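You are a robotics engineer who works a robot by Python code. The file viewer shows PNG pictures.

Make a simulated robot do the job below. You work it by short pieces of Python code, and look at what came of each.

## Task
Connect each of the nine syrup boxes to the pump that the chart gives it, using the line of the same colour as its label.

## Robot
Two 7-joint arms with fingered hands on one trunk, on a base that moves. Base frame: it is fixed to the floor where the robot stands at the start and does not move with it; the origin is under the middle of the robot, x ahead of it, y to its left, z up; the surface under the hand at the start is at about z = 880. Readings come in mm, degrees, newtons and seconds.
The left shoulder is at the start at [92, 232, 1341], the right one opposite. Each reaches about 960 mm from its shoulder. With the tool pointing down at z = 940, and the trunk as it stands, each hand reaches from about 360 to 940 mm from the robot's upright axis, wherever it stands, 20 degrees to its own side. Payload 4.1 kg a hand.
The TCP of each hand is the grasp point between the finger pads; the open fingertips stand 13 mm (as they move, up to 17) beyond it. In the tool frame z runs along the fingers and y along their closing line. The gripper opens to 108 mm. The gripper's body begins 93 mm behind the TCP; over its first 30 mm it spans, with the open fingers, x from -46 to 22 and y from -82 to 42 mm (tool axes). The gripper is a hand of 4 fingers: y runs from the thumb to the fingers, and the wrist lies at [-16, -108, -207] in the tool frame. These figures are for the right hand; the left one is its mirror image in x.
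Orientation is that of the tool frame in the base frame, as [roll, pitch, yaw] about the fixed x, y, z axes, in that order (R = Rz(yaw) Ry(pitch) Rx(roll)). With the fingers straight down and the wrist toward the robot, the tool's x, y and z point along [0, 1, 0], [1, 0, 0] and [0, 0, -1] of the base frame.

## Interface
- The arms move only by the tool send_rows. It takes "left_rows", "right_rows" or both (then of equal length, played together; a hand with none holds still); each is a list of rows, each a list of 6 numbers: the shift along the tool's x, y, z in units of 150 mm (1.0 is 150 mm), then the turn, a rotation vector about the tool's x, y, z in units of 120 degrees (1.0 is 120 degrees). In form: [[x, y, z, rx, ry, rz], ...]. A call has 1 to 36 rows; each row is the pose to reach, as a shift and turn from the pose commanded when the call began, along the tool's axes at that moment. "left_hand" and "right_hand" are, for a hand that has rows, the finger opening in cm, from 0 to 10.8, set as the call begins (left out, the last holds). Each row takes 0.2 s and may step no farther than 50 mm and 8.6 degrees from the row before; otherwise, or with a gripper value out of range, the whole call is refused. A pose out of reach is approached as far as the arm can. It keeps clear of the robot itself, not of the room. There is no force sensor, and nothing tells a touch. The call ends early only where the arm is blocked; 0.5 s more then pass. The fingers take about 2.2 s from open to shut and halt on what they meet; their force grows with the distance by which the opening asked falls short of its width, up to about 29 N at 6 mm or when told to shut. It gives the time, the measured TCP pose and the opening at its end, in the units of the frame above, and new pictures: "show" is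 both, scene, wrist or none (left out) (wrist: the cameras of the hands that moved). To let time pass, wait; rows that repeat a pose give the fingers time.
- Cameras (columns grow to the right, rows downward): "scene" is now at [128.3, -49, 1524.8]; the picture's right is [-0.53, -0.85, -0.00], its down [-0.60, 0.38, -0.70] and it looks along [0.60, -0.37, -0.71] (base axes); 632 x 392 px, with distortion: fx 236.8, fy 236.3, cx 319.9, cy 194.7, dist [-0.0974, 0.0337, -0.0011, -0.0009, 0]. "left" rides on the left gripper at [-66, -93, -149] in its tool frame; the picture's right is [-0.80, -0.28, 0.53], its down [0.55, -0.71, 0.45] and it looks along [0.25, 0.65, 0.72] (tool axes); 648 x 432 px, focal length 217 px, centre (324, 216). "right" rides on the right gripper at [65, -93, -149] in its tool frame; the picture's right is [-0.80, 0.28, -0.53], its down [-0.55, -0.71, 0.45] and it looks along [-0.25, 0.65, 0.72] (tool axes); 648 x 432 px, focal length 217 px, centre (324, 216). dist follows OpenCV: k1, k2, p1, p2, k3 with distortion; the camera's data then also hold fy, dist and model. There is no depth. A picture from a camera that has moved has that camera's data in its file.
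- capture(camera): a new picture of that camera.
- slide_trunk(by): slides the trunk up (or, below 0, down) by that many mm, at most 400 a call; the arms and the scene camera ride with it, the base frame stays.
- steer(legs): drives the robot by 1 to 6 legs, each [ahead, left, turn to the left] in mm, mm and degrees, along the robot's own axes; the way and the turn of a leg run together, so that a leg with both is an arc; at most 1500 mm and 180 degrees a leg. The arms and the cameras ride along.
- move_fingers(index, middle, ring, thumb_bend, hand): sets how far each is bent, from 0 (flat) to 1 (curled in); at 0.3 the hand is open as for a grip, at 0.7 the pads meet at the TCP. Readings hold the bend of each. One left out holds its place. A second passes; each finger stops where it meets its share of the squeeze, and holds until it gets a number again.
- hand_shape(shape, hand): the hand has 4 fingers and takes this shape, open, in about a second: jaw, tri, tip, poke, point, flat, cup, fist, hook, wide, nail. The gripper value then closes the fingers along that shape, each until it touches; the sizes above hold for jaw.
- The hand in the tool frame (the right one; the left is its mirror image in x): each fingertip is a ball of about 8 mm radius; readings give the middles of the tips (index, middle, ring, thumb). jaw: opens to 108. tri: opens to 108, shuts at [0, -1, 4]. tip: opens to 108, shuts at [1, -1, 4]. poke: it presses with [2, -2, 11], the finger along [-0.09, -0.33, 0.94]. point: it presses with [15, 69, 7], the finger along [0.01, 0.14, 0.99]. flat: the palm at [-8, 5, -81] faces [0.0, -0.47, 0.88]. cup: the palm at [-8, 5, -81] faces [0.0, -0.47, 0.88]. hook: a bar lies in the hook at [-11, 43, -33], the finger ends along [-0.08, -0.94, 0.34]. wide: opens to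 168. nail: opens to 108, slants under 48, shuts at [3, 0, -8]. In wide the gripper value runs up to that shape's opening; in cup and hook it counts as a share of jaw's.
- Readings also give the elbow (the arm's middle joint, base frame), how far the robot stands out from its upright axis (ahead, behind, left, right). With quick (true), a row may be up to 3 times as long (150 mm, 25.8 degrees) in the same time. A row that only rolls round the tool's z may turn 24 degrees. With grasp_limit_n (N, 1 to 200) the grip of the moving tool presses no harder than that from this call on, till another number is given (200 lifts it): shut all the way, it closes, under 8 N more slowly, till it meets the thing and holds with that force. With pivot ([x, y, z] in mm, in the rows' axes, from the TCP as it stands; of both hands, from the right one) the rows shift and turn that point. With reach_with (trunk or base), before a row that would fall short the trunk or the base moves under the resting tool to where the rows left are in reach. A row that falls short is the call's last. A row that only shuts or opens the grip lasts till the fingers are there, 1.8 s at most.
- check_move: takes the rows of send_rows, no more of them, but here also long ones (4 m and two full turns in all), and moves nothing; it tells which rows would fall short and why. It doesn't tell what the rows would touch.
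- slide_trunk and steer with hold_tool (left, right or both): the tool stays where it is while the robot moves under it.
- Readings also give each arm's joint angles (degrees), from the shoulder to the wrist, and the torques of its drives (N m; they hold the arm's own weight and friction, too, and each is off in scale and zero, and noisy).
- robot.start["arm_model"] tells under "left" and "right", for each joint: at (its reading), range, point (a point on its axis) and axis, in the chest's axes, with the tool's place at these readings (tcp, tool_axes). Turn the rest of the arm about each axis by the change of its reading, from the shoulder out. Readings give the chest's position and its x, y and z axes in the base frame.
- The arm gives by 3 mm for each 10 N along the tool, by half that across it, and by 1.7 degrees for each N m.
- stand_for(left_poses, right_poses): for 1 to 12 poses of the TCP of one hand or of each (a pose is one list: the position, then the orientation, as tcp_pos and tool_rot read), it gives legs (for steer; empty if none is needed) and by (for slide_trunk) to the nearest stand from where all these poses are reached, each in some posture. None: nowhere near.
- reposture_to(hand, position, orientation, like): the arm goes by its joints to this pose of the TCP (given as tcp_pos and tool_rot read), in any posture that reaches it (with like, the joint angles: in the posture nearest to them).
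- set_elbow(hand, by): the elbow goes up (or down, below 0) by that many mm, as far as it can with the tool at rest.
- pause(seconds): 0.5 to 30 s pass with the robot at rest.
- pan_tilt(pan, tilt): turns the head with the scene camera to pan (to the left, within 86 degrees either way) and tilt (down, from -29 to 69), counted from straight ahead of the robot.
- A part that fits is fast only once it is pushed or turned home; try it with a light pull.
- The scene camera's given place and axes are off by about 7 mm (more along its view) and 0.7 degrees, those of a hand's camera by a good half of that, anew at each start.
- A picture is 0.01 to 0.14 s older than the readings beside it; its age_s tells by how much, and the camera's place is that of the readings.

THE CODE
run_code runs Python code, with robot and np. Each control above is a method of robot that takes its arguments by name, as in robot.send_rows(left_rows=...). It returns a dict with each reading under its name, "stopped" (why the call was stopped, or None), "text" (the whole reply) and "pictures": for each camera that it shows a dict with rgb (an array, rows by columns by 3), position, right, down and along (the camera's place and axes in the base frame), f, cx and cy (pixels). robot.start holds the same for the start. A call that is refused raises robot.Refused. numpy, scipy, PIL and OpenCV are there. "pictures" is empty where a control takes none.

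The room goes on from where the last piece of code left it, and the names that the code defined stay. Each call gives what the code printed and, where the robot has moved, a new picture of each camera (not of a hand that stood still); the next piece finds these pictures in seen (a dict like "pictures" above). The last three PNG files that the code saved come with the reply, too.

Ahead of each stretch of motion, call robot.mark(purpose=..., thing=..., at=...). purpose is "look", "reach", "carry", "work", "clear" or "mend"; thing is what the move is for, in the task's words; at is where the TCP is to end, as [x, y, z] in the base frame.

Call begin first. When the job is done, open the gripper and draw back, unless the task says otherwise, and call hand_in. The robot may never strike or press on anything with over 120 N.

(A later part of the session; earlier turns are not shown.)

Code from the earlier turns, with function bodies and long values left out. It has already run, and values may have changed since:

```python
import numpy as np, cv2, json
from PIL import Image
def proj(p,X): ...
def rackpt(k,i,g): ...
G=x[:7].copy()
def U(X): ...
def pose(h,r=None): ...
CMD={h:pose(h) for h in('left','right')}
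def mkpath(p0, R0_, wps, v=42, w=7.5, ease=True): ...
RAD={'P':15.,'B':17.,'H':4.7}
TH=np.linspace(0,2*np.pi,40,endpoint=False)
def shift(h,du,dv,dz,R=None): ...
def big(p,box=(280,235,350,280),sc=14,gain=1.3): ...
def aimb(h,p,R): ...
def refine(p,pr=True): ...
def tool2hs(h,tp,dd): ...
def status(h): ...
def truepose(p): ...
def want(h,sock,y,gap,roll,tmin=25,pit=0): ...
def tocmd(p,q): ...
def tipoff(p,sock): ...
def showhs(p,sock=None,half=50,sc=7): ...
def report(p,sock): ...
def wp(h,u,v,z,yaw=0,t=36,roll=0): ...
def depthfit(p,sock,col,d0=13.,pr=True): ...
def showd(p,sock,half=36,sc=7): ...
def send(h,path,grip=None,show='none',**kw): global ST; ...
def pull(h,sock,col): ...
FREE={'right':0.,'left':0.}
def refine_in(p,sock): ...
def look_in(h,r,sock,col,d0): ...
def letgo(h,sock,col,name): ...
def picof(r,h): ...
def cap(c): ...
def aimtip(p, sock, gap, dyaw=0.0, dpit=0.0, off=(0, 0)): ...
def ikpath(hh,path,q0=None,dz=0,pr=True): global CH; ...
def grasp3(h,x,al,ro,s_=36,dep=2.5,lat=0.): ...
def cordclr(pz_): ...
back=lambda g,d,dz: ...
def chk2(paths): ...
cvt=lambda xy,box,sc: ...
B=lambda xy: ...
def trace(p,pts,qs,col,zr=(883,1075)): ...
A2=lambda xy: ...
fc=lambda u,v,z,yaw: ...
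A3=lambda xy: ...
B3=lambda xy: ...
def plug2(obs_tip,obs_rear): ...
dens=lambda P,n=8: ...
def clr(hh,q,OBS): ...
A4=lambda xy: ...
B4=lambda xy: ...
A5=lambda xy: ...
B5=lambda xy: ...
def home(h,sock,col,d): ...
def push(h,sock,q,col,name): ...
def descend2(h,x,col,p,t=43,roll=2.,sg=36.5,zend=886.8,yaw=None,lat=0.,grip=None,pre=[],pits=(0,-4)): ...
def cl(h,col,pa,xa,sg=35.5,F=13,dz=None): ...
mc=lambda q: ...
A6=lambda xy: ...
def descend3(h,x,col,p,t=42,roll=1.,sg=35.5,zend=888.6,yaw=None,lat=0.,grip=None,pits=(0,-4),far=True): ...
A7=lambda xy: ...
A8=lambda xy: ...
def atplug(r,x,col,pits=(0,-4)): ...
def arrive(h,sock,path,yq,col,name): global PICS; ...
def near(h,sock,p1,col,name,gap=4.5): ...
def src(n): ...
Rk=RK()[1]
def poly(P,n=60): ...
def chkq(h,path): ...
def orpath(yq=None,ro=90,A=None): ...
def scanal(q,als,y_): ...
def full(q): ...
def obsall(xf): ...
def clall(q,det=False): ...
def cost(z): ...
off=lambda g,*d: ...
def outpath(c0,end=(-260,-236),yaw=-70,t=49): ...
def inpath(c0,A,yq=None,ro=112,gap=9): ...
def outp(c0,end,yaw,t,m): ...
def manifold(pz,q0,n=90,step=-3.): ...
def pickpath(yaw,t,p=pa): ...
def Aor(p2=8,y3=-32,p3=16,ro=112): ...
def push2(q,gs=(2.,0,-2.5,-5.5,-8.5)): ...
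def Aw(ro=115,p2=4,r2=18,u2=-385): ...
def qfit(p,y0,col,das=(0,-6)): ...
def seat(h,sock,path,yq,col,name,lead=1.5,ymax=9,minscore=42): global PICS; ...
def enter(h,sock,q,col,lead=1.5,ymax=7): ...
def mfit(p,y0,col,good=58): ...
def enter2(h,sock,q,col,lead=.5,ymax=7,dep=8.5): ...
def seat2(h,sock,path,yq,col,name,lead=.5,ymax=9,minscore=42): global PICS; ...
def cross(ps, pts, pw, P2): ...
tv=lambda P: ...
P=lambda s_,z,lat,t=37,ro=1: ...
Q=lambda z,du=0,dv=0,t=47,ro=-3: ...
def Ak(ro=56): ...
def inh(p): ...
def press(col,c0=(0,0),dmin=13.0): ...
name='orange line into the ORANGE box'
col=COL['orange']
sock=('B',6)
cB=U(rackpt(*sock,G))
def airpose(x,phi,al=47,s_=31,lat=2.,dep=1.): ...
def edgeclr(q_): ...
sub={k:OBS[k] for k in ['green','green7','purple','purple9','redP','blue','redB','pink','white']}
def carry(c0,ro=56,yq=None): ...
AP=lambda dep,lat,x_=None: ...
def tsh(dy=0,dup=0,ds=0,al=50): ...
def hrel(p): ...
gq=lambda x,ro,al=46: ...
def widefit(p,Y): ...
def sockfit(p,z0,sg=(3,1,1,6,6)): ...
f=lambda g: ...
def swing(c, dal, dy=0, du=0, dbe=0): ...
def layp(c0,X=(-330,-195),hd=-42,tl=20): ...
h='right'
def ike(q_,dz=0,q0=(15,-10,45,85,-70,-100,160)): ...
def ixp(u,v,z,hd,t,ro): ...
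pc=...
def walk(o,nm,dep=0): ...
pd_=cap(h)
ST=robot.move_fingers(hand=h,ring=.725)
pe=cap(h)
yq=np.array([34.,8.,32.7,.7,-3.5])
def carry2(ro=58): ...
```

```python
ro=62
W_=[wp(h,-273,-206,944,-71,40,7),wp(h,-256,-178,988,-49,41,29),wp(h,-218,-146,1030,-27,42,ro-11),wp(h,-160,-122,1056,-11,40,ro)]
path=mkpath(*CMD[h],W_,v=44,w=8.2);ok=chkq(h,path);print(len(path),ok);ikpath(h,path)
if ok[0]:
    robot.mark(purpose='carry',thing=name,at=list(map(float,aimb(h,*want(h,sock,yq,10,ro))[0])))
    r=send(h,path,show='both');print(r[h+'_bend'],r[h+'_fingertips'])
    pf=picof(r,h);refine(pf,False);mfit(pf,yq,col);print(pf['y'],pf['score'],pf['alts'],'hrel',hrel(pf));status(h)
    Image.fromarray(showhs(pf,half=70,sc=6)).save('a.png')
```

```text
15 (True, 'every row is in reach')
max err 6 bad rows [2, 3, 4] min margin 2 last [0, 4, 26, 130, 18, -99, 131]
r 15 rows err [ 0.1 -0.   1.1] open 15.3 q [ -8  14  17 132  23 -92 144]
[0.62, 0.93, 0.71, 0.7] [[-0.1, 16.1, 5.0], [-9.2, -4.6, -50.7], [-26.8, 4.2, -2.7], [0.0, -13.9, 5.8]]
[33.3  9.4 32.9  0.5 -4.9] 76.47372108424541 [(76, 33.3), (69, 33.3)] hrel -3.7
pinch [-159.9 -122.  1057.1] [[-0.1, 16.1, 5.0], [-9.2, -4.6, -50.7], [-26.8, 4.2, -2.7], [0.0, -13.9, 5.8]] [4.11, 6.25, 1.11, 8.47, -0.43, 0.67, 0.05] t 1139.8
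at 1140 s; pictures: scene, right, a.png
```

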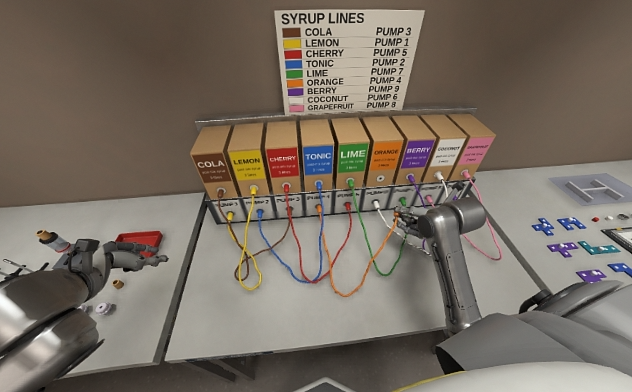

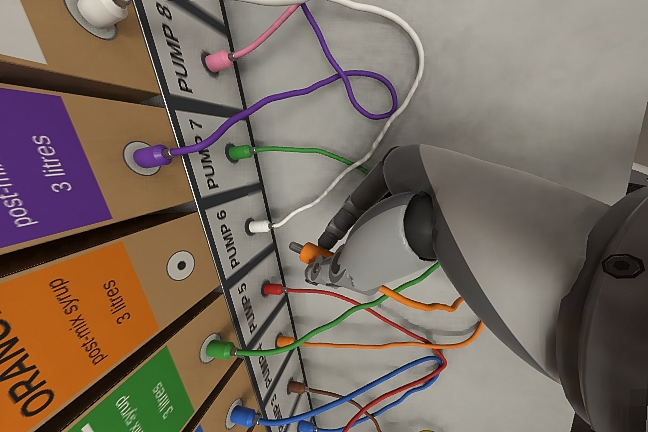

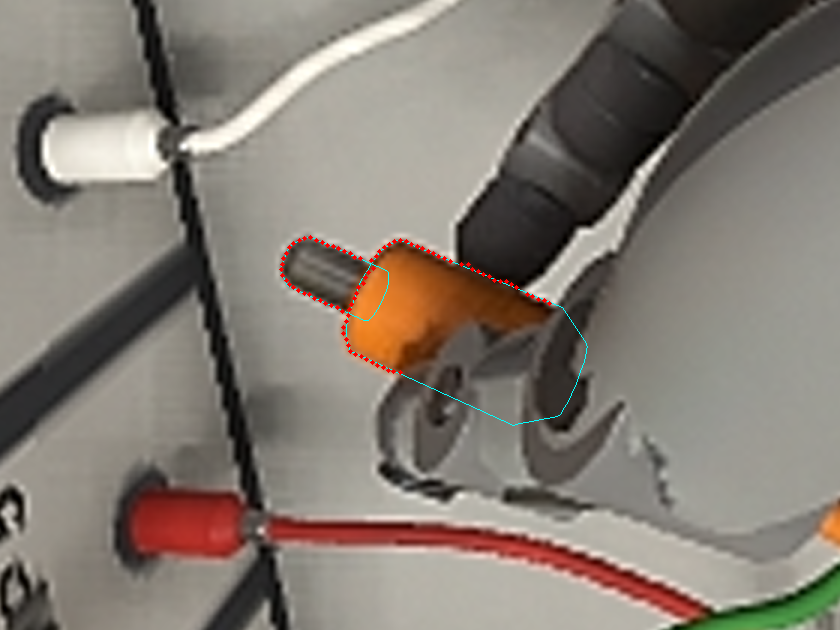

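```python
yq=pf['y'].copy()
path=mkpath(*CMD[h],[aimb(h,*want(h,sock,yq,55,ro)),aimb(h,*want(h,sock,yq,10,ro))],v=36,w=7)
ok=chkq(h,path);print(len(path),ok,[mc(q_) for q_ in path])
if ok[0]:
    robot.mark(purpose='carry',thing=name,at=list(map(float,path[-1][0])))
    r=send(h,path,show='wrist');p1=picof(r,h);refine(p1,False);FREE[h]=((pose(h)[0]-CMD[h][0])@Rk)[0]*.6;mfit(p1,yq,col);PICS=[p1];report(p1,sock);print(r[h+'_bend'],r[h+'_fingertips'],'hrel',hrel(p1))
    Image.fromarray(showhs(p1,sock,half=60,sc=7)).save('a.png')
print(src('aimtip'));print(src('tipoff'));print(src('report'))
```

```text
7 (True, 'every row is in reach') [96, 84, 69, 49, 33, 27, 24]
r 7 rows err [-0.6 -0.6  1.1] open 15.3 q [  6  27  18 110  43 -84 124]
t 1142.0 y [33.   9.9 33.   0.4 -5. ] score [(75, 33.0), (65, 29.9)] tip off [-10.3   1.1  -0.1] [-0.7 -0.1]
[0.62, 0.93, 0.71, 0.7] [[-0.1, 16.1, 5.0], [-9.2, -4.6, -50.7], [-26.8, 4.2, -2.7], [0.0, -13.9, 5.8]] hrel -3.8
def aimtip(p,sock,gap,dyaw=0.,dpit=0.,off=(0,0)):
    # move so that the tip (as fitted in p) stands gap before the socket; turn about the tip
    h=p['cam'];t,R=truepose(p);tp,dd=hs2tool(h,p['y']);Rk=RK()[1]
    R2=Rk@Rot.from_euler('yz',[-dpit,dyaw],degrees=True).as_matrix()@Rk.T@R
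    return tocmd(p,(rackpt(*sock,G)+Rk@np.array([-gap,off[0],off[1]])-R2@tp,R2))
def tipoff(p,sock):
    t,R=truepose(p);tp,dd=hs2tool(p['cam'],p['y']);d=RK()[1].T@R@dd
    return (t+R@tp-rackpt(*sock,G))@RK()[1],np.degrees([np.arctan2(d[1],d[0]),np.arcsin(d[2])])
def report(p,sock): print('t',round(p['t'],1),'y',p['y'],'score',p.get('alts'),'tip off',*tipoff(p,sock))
at 1142 s; pictures: scene, right, a.png
```

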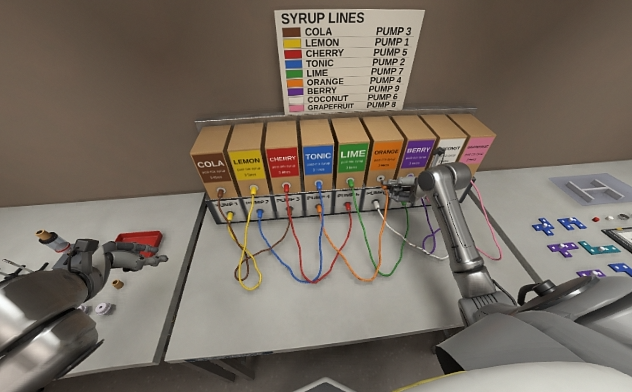

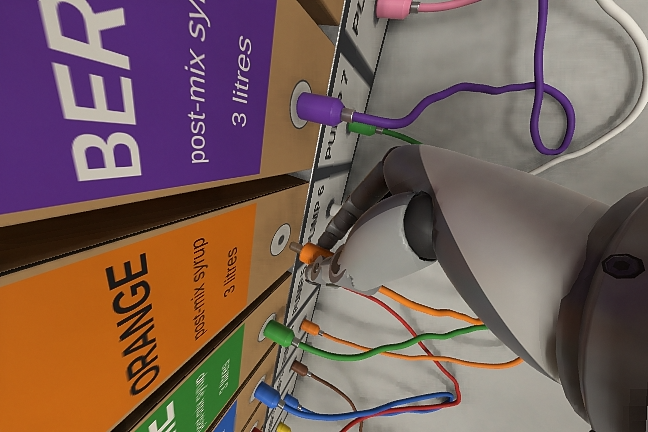

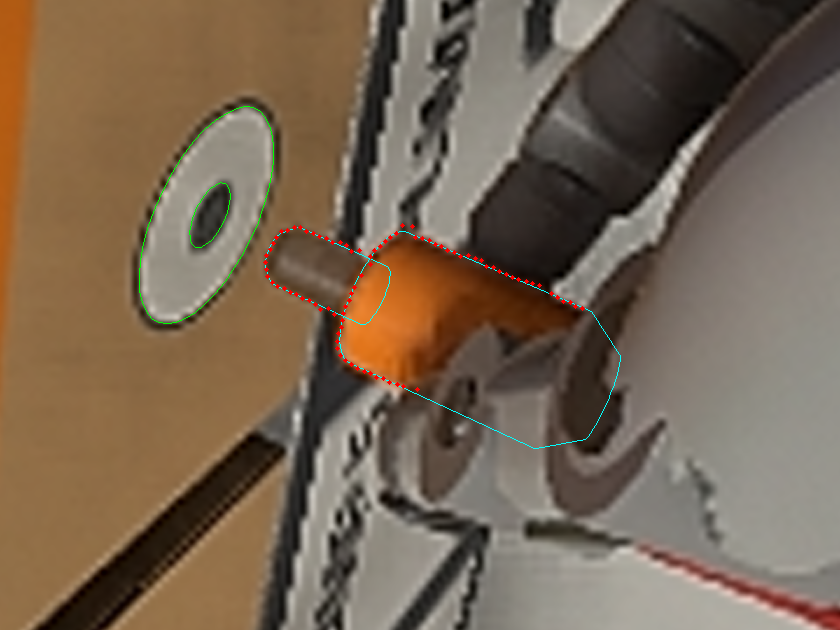

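```python
o,an=tipoff(p1,sock)
robot.mark(purpose='work',thing=name,at=list(map(float,aimtip(p1,sock,-14.5,0,0)[0])))
r=send(h,[aimtip(p1,sock,(3.5-o[0])/2,.4,0,(o[1]*.35,o[2]*.35)),aimtip(p1,sock,3.5,.7,0)],show='wrist');q=picof(r,h);refine_in(q,sock);mfit(q,p1['y'],col);PICS.append(q);report(q,sock)
Image.fromarray(showhs(q,sock,half=45,sc=9)).save('a.png')
o,an=tipoff(q,sock)
if q['score']>45 and np.hypot(o[1],o[2])<3 and not r['stopped']:
    d,p3=enter2(h,sock,q,col);print('depth',d);inh(p3)
    Image.fromarray(np.hstack([showd(p3,sock,sc=7)])).save('b.png')
```

```text
r 2 rows err [-1.  -1.8  2. ] open 15.3 q [  6  28  18 108  44 -84 123]
t 1142.7 y [32.6 10.2 32.9  0.3 -5. ] score [(72, 32.6), (69, 32.1)] tip off [-4.4 -0.3 -0.6] [-0.2 -0.4]
r 5 rows err [-3.  -1.1  1.3] open 15.2 q [  8  29  17 106  44 -83 123]
   depth ('B', 6) [ 4.4  0.4  0.2 -0.5 -0.3] sd 0.43 score 44
   torq6 1.47
[[-0.1, 16.1, 5.0], [-9.2, -4.6, -50.7], [-27.1, 3.4, -3.3], [-0.1, -15.3, 5.5]]
depth 4.378809047223087
in hand [32.2 10.2 30.3  0.1 -5.1] pinch centre rel socket [-25.4  -3.    2. ] apart 31.4
at 1144 s; pictures: scene, right, a.png, b.png
```

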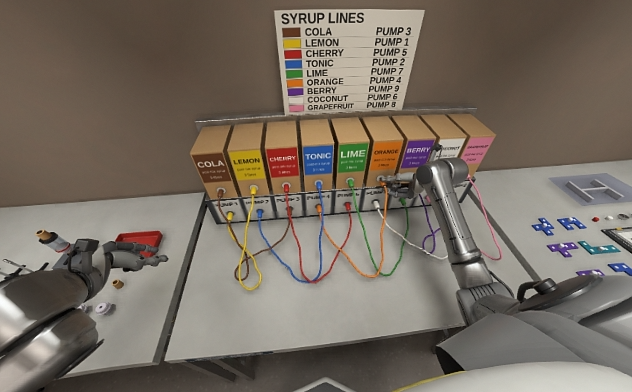

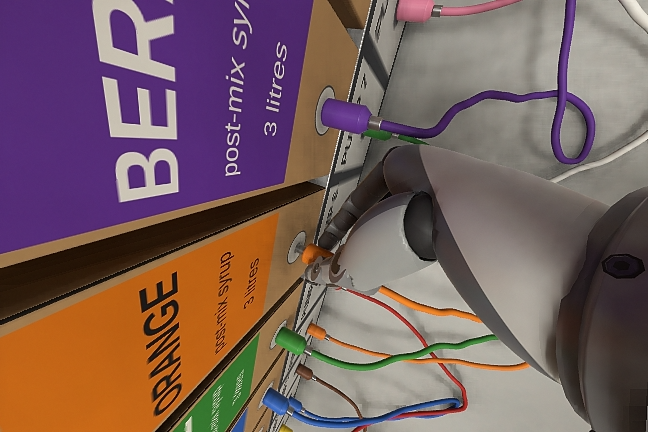

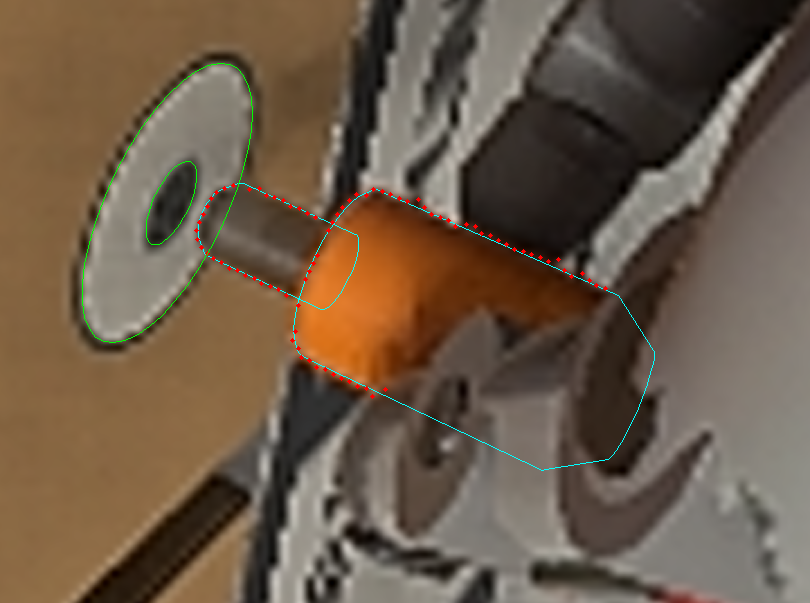

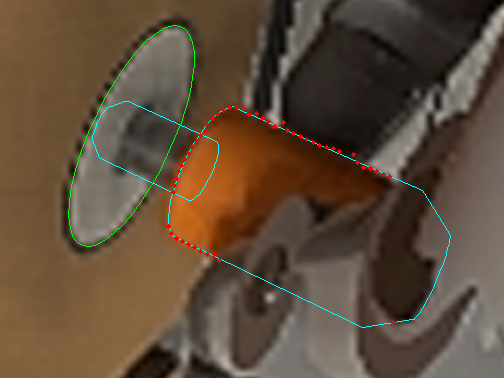

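```python
ST=robot.move_fingers(hand=h,thumb_bend=.72);print(ST[h+'_bend'],ST[h+'_fingertips'])
pg=cap(h);refine_in(pg,sock);d=depthfit(pg,sock,col,(3,6));yy,e=inh(pg)
Image.fromarray(showd(pg,sock,sc=9)).save('b.png');print((pose(h)[0]-CMD[h][0])@Rk,ST[h+'_joint torques'])
```

```text
[0.64, 0.93, 0.71, 0.7] [[1.5, 14.2, 6.0], [-9.2, -4.6, -50.7], [-27.5, 5.3, -1.9], [0.0, -5.9, 3.5]]
   depth ('B', 6) [ 6.1  0.6  0.5 -1.  -0.8] sd 0.41 score 29
in hand [32.3 11.1 31.1 -0.2 -7.8] pinch centre rel socket [-23.2  -7.7   0.7] apart 20.3
[-1.5 -1.7  2. ] [8.32, 9.71, 1.35, 8.02, 0.23, 0.64, -0.03]
at 1146 s; pictures: scene, right, b.png
```

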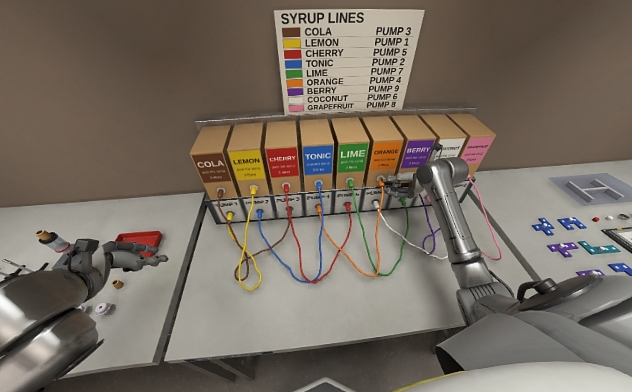

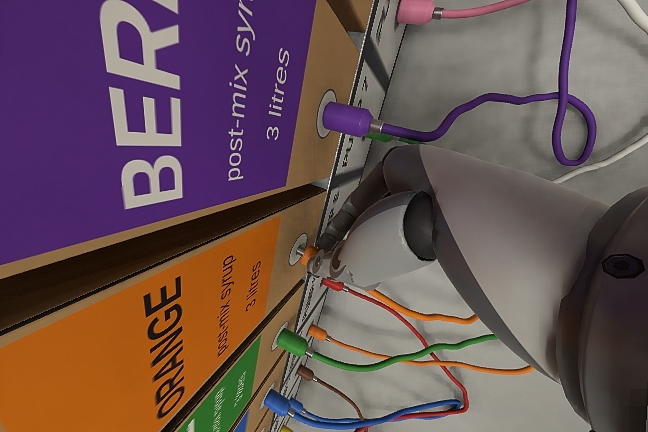

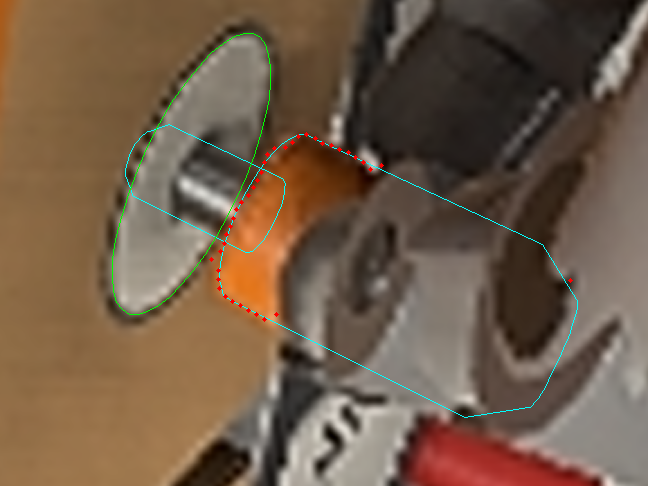

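```python
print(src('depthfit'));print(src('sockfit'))
pg2=cap(h);refine_in(pg2,sock)
Image.fromarray(np.hstack([big(p3,(280,222,350,292),9,1.9),big(pg2,(280,222,350,292),9,1.9)])).save('a.png')
ps=cap('scene');Image.fromarray(big(ps,(350,155,430,225),12,1.2)).save('b.png')
Image.fromarray(big(pg2,(270,200,570,400),4,1.5)).save('c.png')
```

```text
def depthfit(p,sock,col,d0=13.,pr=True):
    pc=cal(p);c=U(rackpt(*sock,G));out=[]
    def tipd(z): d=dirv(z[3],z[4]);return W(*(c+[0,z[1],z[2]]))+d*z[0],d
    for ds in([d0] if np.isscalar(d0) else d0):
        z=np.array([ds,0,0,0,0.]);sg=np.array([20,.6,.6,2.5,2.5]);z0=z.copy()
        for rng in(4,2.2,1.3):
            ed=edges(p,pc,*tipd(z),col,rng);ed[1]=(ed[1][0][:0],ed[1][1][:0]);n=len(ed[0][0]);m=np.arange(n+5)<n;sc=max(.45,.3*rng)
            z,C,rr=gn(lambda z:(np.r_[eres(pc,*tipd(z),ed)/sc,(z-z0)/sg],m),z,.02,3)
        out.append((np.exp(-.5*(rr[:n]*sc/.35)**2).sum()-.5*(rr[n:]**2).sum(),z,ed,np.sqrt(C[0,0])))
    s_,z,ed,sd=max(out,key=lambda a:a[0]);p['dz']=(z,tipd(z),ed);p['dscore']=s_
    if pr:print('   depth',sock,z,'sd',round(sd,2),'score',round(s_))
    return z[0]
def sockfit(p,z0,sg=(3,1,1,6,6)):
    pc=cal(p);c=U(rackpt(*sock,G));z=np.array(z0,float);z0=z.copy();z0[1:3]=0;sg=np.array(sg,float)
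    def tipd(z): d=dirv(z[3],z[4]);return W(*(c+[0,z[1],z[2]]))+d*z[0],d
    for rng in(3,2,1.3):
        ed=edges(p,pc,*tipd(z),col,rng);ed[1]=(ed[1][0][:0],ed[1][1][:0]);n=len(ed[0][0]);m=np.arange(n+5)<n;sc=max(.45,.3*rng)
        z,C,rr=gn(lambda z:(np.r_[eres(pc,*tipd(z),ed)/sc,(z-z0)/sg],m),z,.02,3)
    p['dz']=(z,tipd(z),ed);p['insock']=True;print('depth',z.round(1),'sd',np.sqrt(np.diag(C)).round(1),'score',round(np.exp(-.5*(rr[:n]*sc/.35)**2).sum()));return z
at 1146 s; pictures: a.png, b.png, c.png
```

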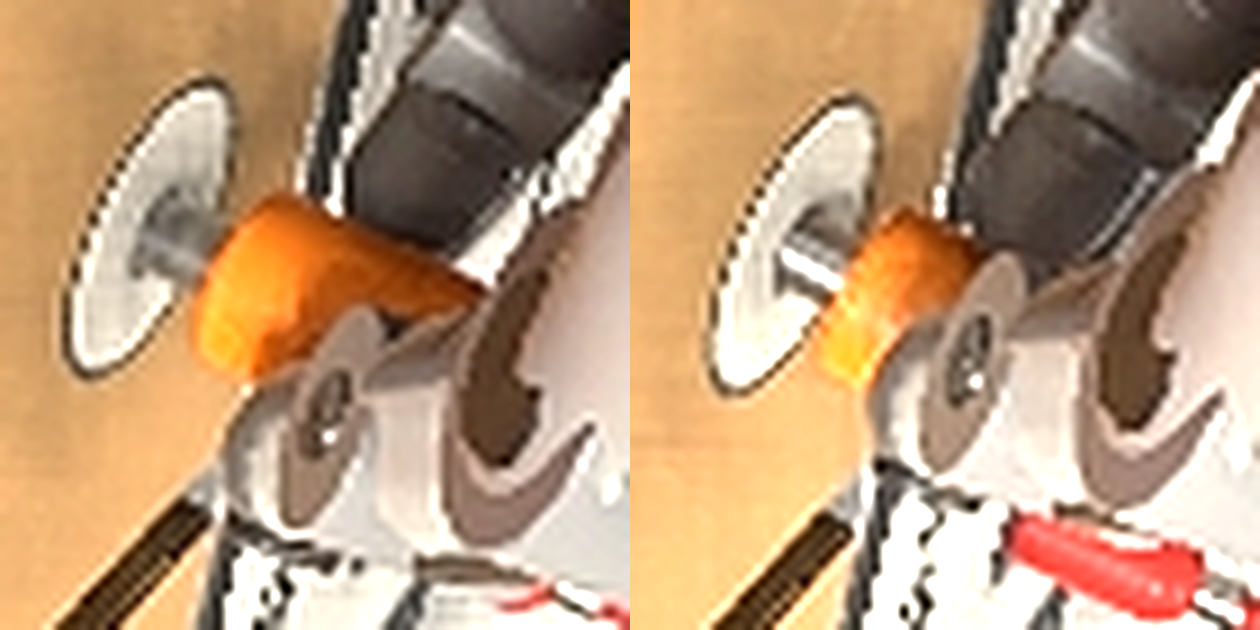

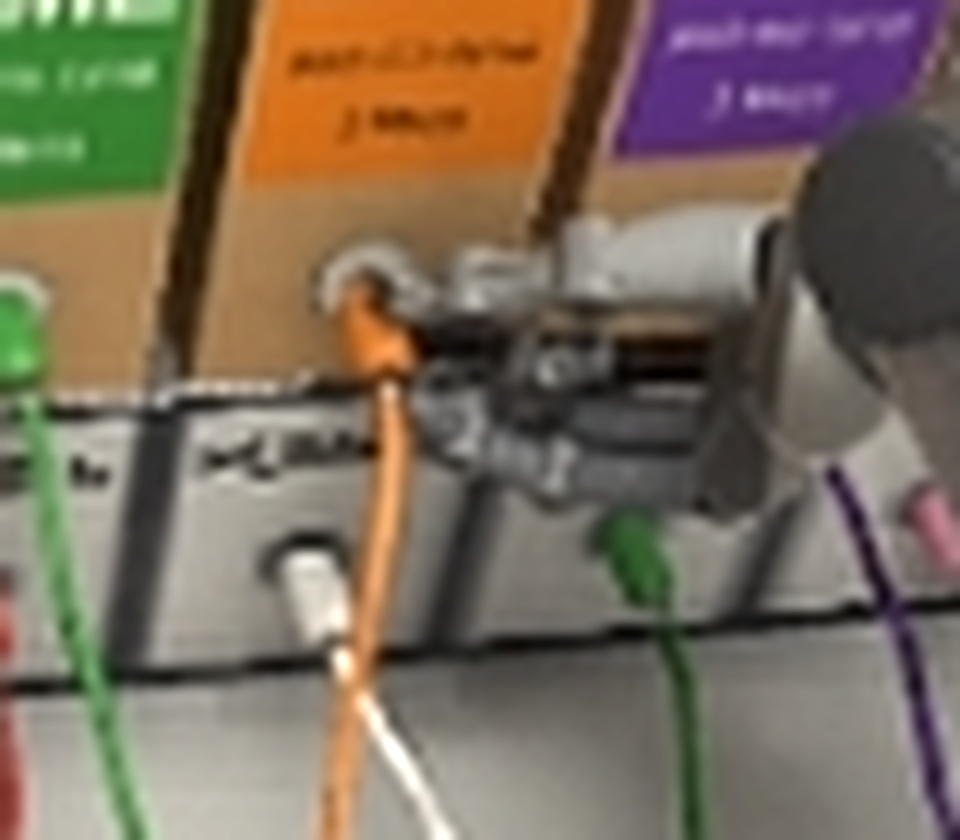

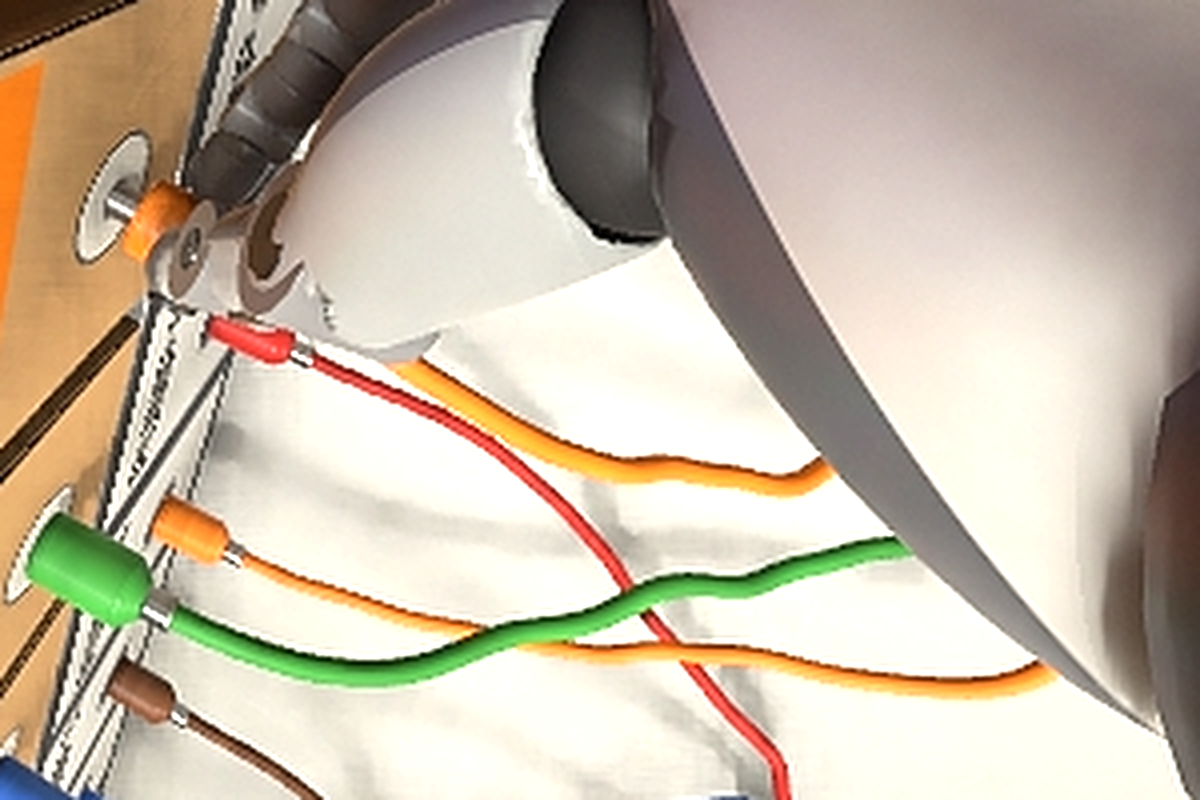

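```python
ims=[cap('scene') for k in range(4)]
ps=ims[0];avg=np.mean([p_['rgb'].astype(float) for p_ in ims],0);ps2=dict(ps);ps2['rgb']=avg.astype(np.uint8)
box=(340,160,430,215);sc=14
im=big(ps2,box,sc,1.2)
def pj(X): return ((proj(ps,np.atleast_2d(X))-[box[0],box[1]]+.5)*sc)
for sk,dep in ((('B',5),14),(('B',6),6),(('P',6),14)):
    c=rackpt(*sk,G);e=Rk[:,0]
    C=np.outer(np.cos(TH),Rk[:,1])+np.outer(np.sin(TH),Rk[:,2])
    for X,cl in ((c+C*RAD[sk[0]],(0,255,255)),(c+e*(dep-14)+C*8.5,(0,0,255)),(c+e*(dep-37)+C*8.5,(0,0,255)),(c+e*(dep-46)+C*3.5,(255,0,255))):
        cv2.polylines(im,[np.round(pj(X)).astype(np.int32)],True,cl,1)
Image.fromarray(im).save('a.png')
for z0 in ([6,0,0,0,0],[6,0,0,-7,10]):
    qq=dict(pg2);sockfit(qq,z0,sg=(3,1,1,15,15));inh(qq)
```

```text
depth [ 6.2  0.7  0.7 -1.6  0.6] sd [0.4 0.6 0.8 1.5 2.1] score 31
in hand [30.9 10.  30.4 -0.8 -6.8] pinch centre rel socket [-22.5  -6.7  -0.7] apart 20.3
depth [ 6.3  0.5  0.6 -2.7  1.1] sd [0.6 0.6 0.8 1.6 2.7] score 30
in hand [29.6 10.1 30.4 -0.7 -7.3] pinch centre rel socket [-22.5  -6.7  -0.7] apart 20.3
at 1146 s; pictures: a.png
```

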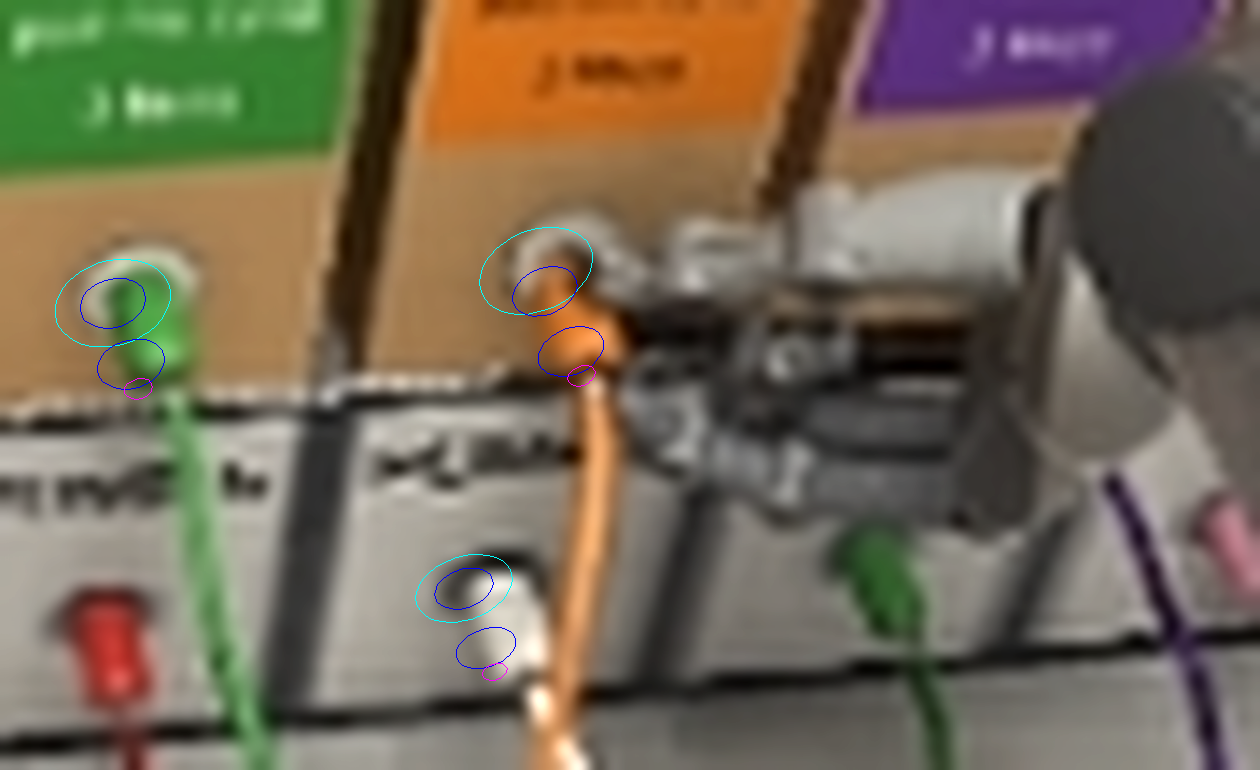

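```python
robot.mark(purpose='mend',thing='orange plug, half in the ORANGE box: pinch it again',at=list(map(float,CMD[h][0])))
ST=robot.move_fingers(hand=h,thumb_bend=.55,ring=.55);print(ST[h+'_bend'],ST[h+'_fingertips'])
pk=cap(h);refine_in(pk,sock)
for z0 in ([6,0,0,0,0],[6,0,0,-7,10]):
    qq=dict(pk);sockfit(qq,z0,sg=(3,1,1,15,15));inh(qq)
Image.fromarray(showd(qq,sock,sc=9)).save('b.png')
```

```text
[0.64, 0.93, 0.57, 0.58] [[1.5, 14.2, 6.0], [-9.2, -4.6, -50.7], [-26.9, 26.4, 0.2], [-3.2, -30.1, 5.2]]
depth [ 7.5  1.4  0.3 -6.5  7.3] sd [0.2 0.5 0.8 1.  1.4] score 63
in hand [ 23.5   6.2  30.7   1.7 -10.8] pinch centre rel socket [-26.    0.4   9.6] apart 44.6
depth [ 7.5  1.4  0.2 -7.   7.8] sd [0.2 0.5 0.8 1.  1.3] score 62
in hand [ 22.8   6.   30.5   1.8 -11.1] pinch centre rel socket [-26.    0.4   9.6] apart 44.6
at 1147 s; pictures: scene, right, b.png
```

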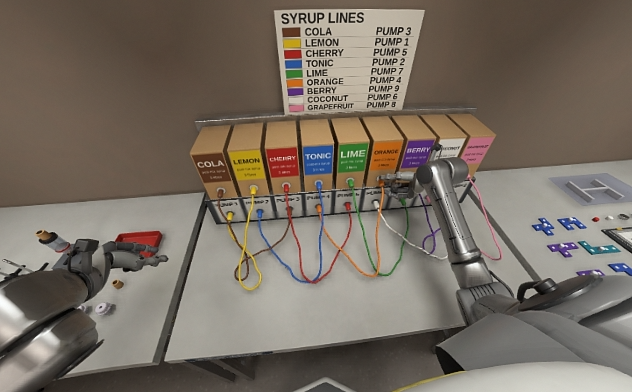

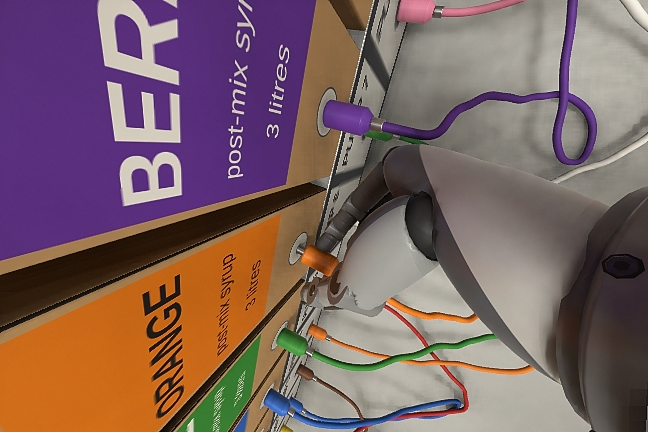

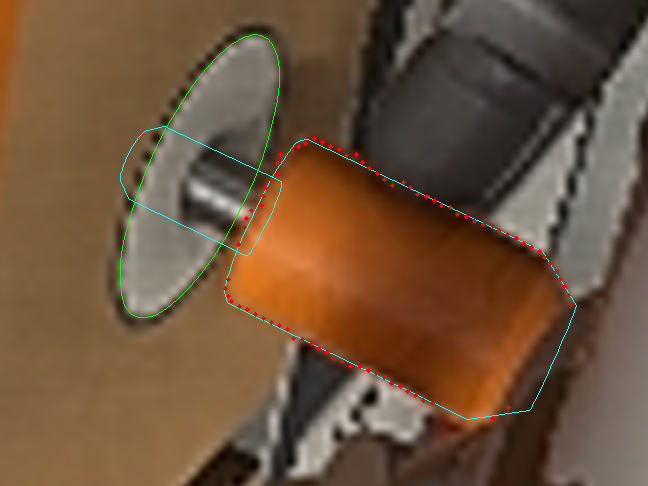

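```python
tp_,dd_=qq['dz'][1];X34=U(tp_-dd_*34);print(X34,cB)
xs=np.array([X34[0]+34,X34[1],X34[2],0,0.])
gp_true=grasp3(h,xs,41,58,34,1.2)
gp=tocmd(pk,gp_true)
upw=gp[1]@np.array([np.sin(np.radians(41)),0,-np.cos(np.radians(41))])
lift=(gp[0]+upw*29+gp[1][:,1]*2-Rk[:,0]*3,gp[1])
print('now',U(CMD[h][0]),'lift',U(lift[0]),'grasp',U(gp[0]))
path=mkpath(*CMD[h],[lift],v=10,w=5)
ok=chkq(h,path+[gp]);print(ok,len(path),[mc(q_) for q_ in path],clr(h,shift(h,0,0,0) if False else (gp[0]+Rk[:,0]*10,gp[1]),sub))
for q_ in path: 
    y_=tool2hs(h,q_[1].T@(tp_-(q_[0]+(truepose(pk)[0]-CMD[h][0]))),q_[1].T@dd_);print(np.round(y_,1))
```

```text
[ -25.4 -107.3 1057.4] [   0.6 -111.9 1060.8]
now [ -24.7 -119.8 1064.8] lift [ -29.5 -134.4 1071.4] grasp [ -26.4 -108.8 1057.7]
(True, 'every row is in reach') 5 [12, 14, 16, 18, 19] {'green': (85, 0), 'green7': (112, 7), 'purple': (36, 9), 'purple9': (177, 14), 'redP': (141, 5), 'blue': (196, 1), 'redB': (307, 1), 'pink': (192, 8), 'white': (86, 5), 'table': (148, 5), 'rack': (6, 5)}
[ 23.9   4.9  30.7   1.5 -13.2]
[ 26.    2.8  31.2   0.7 -17.5]
[ 28.5  -0.   31.7  -0.6 -22.7]
[ 30.1  -2.   32.   -1.6 -26.2]
[ 30.9  -2.9  32.1  -2.1 -27.9]
at 1147 s; pictures: scene
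```

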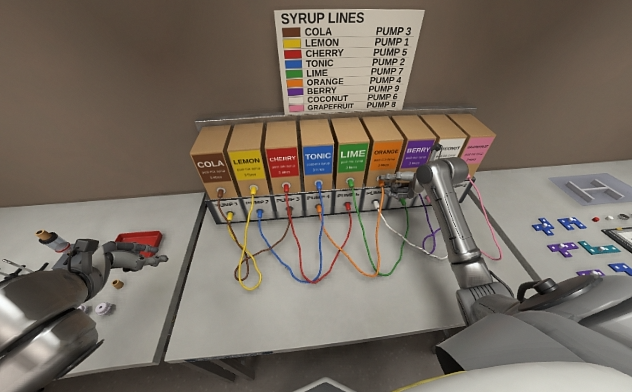

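```python
robot.mark(purpose='mend',thing='orange plug, half in the ORANGE box: pinch it again',at=list(map(float,gp[0])))
r=send(h,path)
r=send(h,[CMD[h]],grip=3.3,grasp_limit_n=200,show='wrist');print(r[h+'_bend'],r[h+'_fingertips'])
pl=picof(r,h);refine_in(pl,sock)
q2=dict(pl);sockfit(q2,[7,0,0,-7,7],sg=(3,1,1,15,15));inh(q2)
Image.fromarray(showd(q2,sock,sc=9)).save('b.png')
```

```text
r 5 rows err [-0.3 -0.3  1. ] open 28.1 q [  9  27  15 110  32 -89 136]
r 1 rows err [-0.4 -0.7  0.9] open 34.5 q [  9  27  15 110  32 -89 136]
[0.57, 0.93, 0.95, 0.58] [[-0.3, 24.2, 4.3], [-9.2, -4.6, -50.7], [-26.5, -7.7, -59.2], [-2.0, -25.4, 2.4]]
depth [ 6.1  0.2  0.1 -2.9 -1.1] sd [0.6 0.6 0.8 1.6 2.7] score 43
in hand [ 39.2   2.5  33.3  -3.3 -22.1] pinch centre rel socket [-29.2 -18.4   9.8] apart 49.7
at 1150 s; pictures: scene, right, b.png
```

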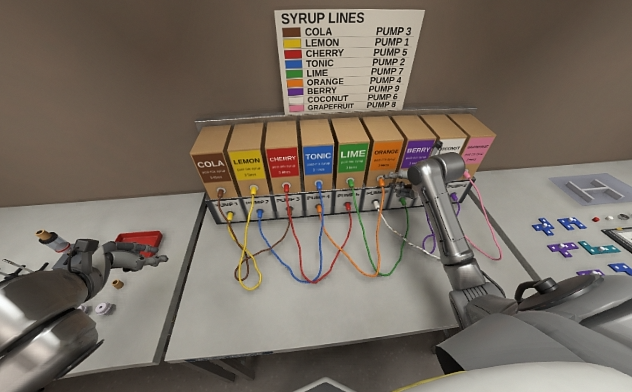

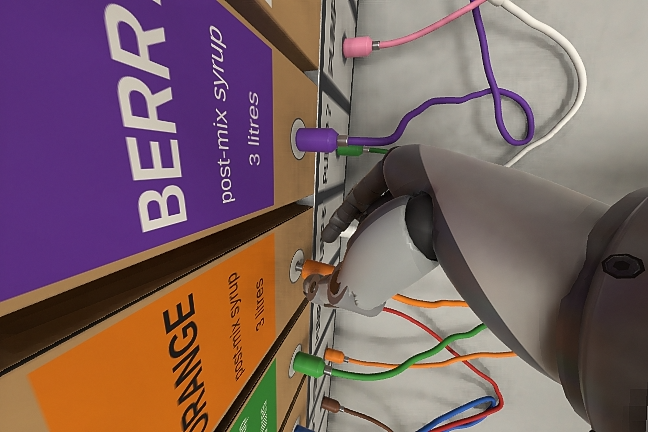

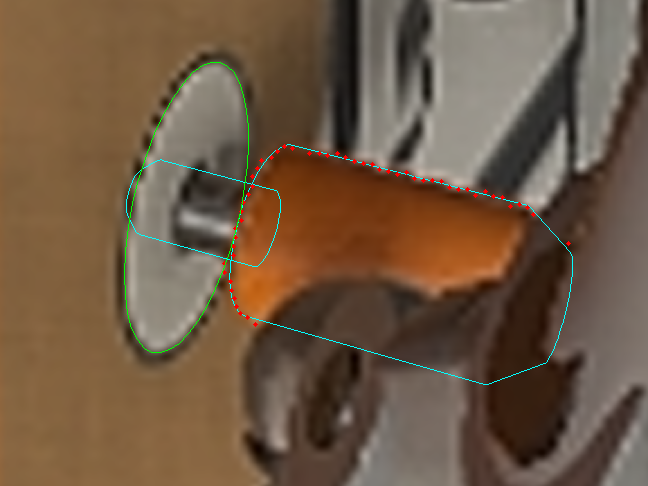

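```python
path=mkpath(*CMD[h],[gp],v=12)
r=send(h,path,show='wrist');pm=picof(r,h);refine_in(pm,sock);FREE[h]=((pose(h)[0]-CMD[h][0])@Rk)[0]
for z0 in ([6,0,0,0,0],[7,0,0,-7,8]):
    q2=dict(pm);sockfit(q2,z0,sg=(3,1,1,15,15));yy,e=inh(q2);q2['y']=yy;print('hrel',hrel(q2))
Image.fromarray(showd(q2,sock,sc=9)).save('b.png')
```

```text
r 5 rows err [ 1.  -2.5 -1.2] open 34.7 q [  9  24  13 109  28 -88 137]
depth [ 6.7  0.8  0.6 -4.3  4.9] sd [0.3 0.5 0.8 0.9 1.7] score 72
in hand [34.9 -1.8 32.5 -1.1  4.2] pinch centre rel socket [-26.4   6.3  -4.4] apart 49.7
hrel 4.3
depth [ 6.7  0.8  0.5 -4.2  4.5] sd [0.3 0.4 0.8 0.9 1.7] score 73
in hand [35.2 -1.6 32.4 -1.1  4.3] pinch centre rel socket [-26.4   6.3  -4.4] apart 49.7
hrel 4.5
at 1151 s; pictures: scene, right, b.png
```

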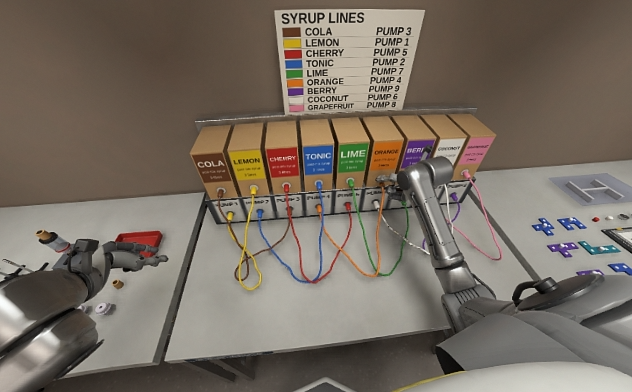

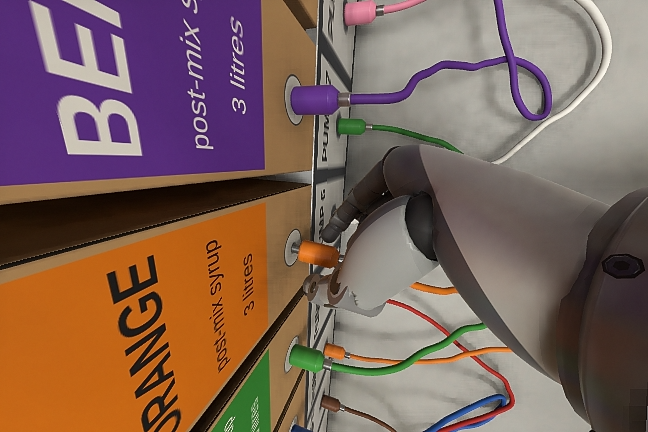

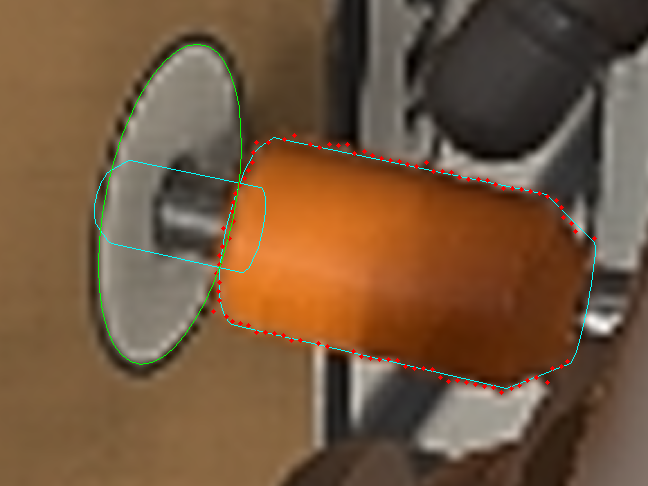

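```python
robot.mark(purpose='work',thing=name,at=list(map(float,shift(h,8,-5,3.5)[0])))
c=shift(h,-.5,-2.8,1.9)
r=send(h,[c]*4,grip=0,grasp_limit_n=13,show='wrist');p4=picof(r,h);refine_in(p4,sock);PICS.append(p4)
sockfit(p4,[7,0,0,-3,3],sg=(3,.8,.8,5,5));yy,e=inh(p4);p4['y']=yy;print('hrel',hrel(p4),p4['tips'].tolist(),r[h+'_joint torques'])
Image.fromarray(showd(p4,sock,sc=9)).save('b.png')
```

```text
r 4 rows err [ 0.3 -0.6  1.1] open 14.9 q [  9  25  13 109  29 -88 137]
depth [ 7.2  0.6  0.2 -5.1  5.4] sd [0.3 0.3 0.7 1.  1.7] score 52
in hand [34.  -1.9 32.7 -0.4  0.3] pinch centre rel socket [-25.3   3.   -3. ] apart 31.6
hrel 0.6 [[0.1, 15.9, 5.3], [-9.2, -4.6, -50.7], [-27.3, -7.7, -59.9], [-0.6, -15.6, 3.1]] [8.89, 8.97, 1.85, 8.15, -0.33, 0.74, 0.1]
at 1152 s; pictures: scene, right, b.png
```

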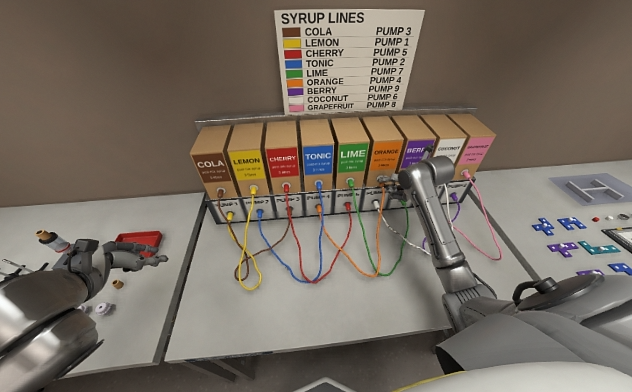

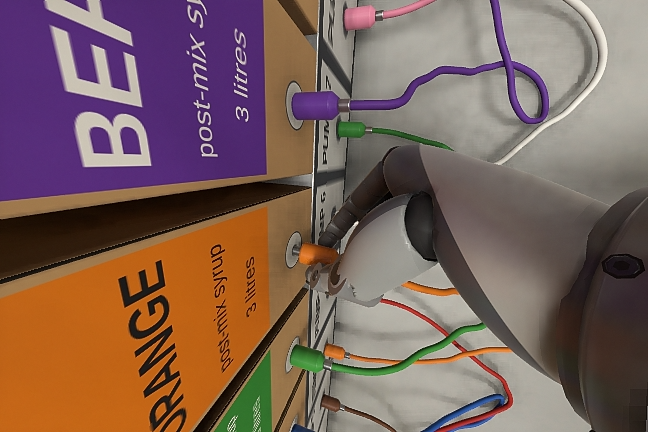

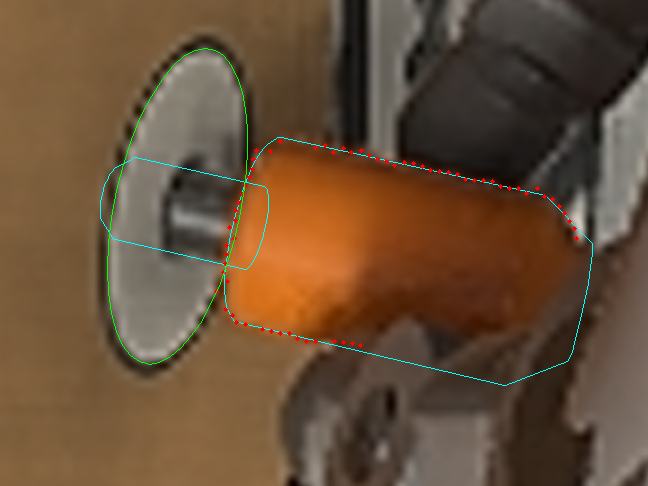

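```python
c1=np.array([-2.5,2.4]);L=14.5-7.2+7
rows=[shift(h,.3,*(c1*.6)),shift(h,.09*L,*c1)]+[shift(h,k*L,*c1) for k in (.27,.48,.71,.9,1)]
r=send(h,rows,grasp_limit_n=22,show='wrist');p4,d=look_in(h,r,sock,col,(8,13));yy,e=inh(p4);print(p4['tips'].tolist())
Image.fromarray(showd(p4,sock,sc=9)).save('b.png')
```

```text
r 7 rows err [-5.5 -2.4  0.7] open 11.4 q [ 11  25  13 107  29 -88 136]
   depth ('B', 6) [14.   0.2  0.  -0.8  1.1] sd 0.3 score 51
   torq6 4.1
in hand [39.5 -0.7 31.  -0.1 -0.8] pinch centre rel socket [-16.9  -0.9   0.1] apart 27.9
[[0.9, 14.2, 3.8], [-9.5, -3.0, -62.9], [-26.4, -4.3, -70.6], [0.0, -13.7, 3.4]]
at 1154 s; pictures: scene, right, b.png
```

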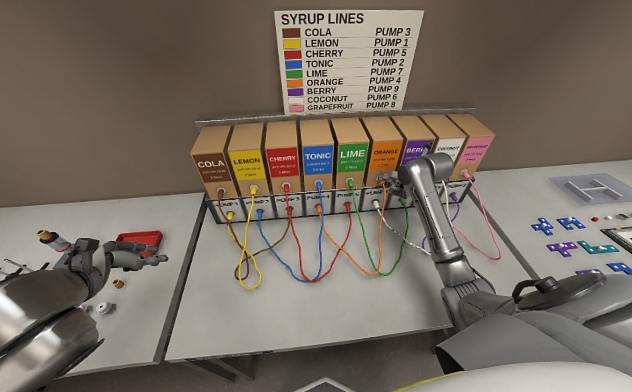

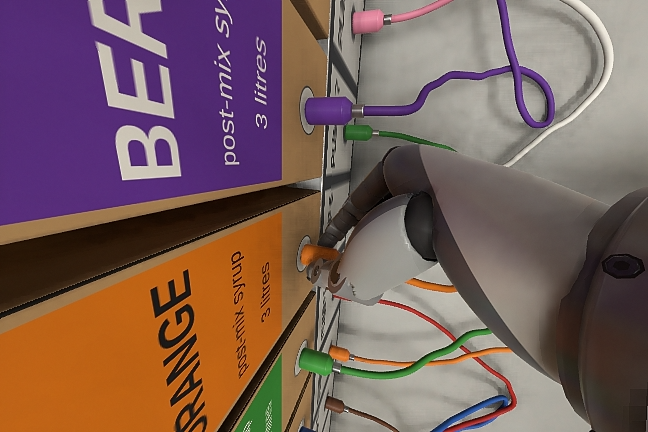

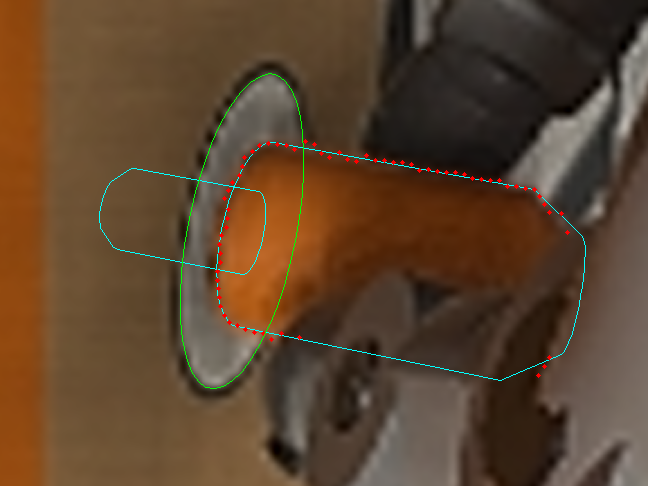

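```python
FREE[h]=0.
okp=pull(h,sock,col);print('holds',okp,(pose(h)[0]-CMD[h][0])@Rk)
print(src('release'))
if okp:
    p5,d5=letgo(h,sock,col,name);print('depth after release',d5,ST[h+'_fingertips'])
```

```text
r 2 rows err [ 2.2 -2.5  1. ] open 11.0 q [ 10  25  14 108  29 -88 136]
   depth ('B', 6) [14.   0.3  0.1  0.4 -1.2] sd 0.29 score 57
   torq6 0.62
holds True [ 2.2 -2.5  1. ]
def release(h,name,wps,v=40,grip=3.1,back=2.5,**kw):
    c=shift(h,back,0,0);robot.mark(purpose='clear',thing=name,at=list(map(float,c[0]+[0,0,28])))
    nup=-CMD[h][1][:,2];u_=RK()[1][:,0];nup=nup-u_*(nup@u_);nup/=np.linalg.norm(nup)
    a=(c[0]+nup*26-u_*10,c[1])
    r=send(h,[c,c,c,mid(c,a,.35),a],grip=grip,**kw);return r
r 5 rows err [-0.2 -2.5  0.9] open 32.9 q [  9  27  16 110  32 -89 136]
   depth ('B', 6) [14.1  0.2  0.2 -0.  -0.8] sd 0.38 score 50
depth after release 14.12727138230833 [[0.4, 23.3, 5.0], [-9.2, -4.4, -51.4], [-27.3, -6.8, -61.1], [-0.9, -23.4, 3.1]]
at 1157 s; pictures: scene, right, c.png
```

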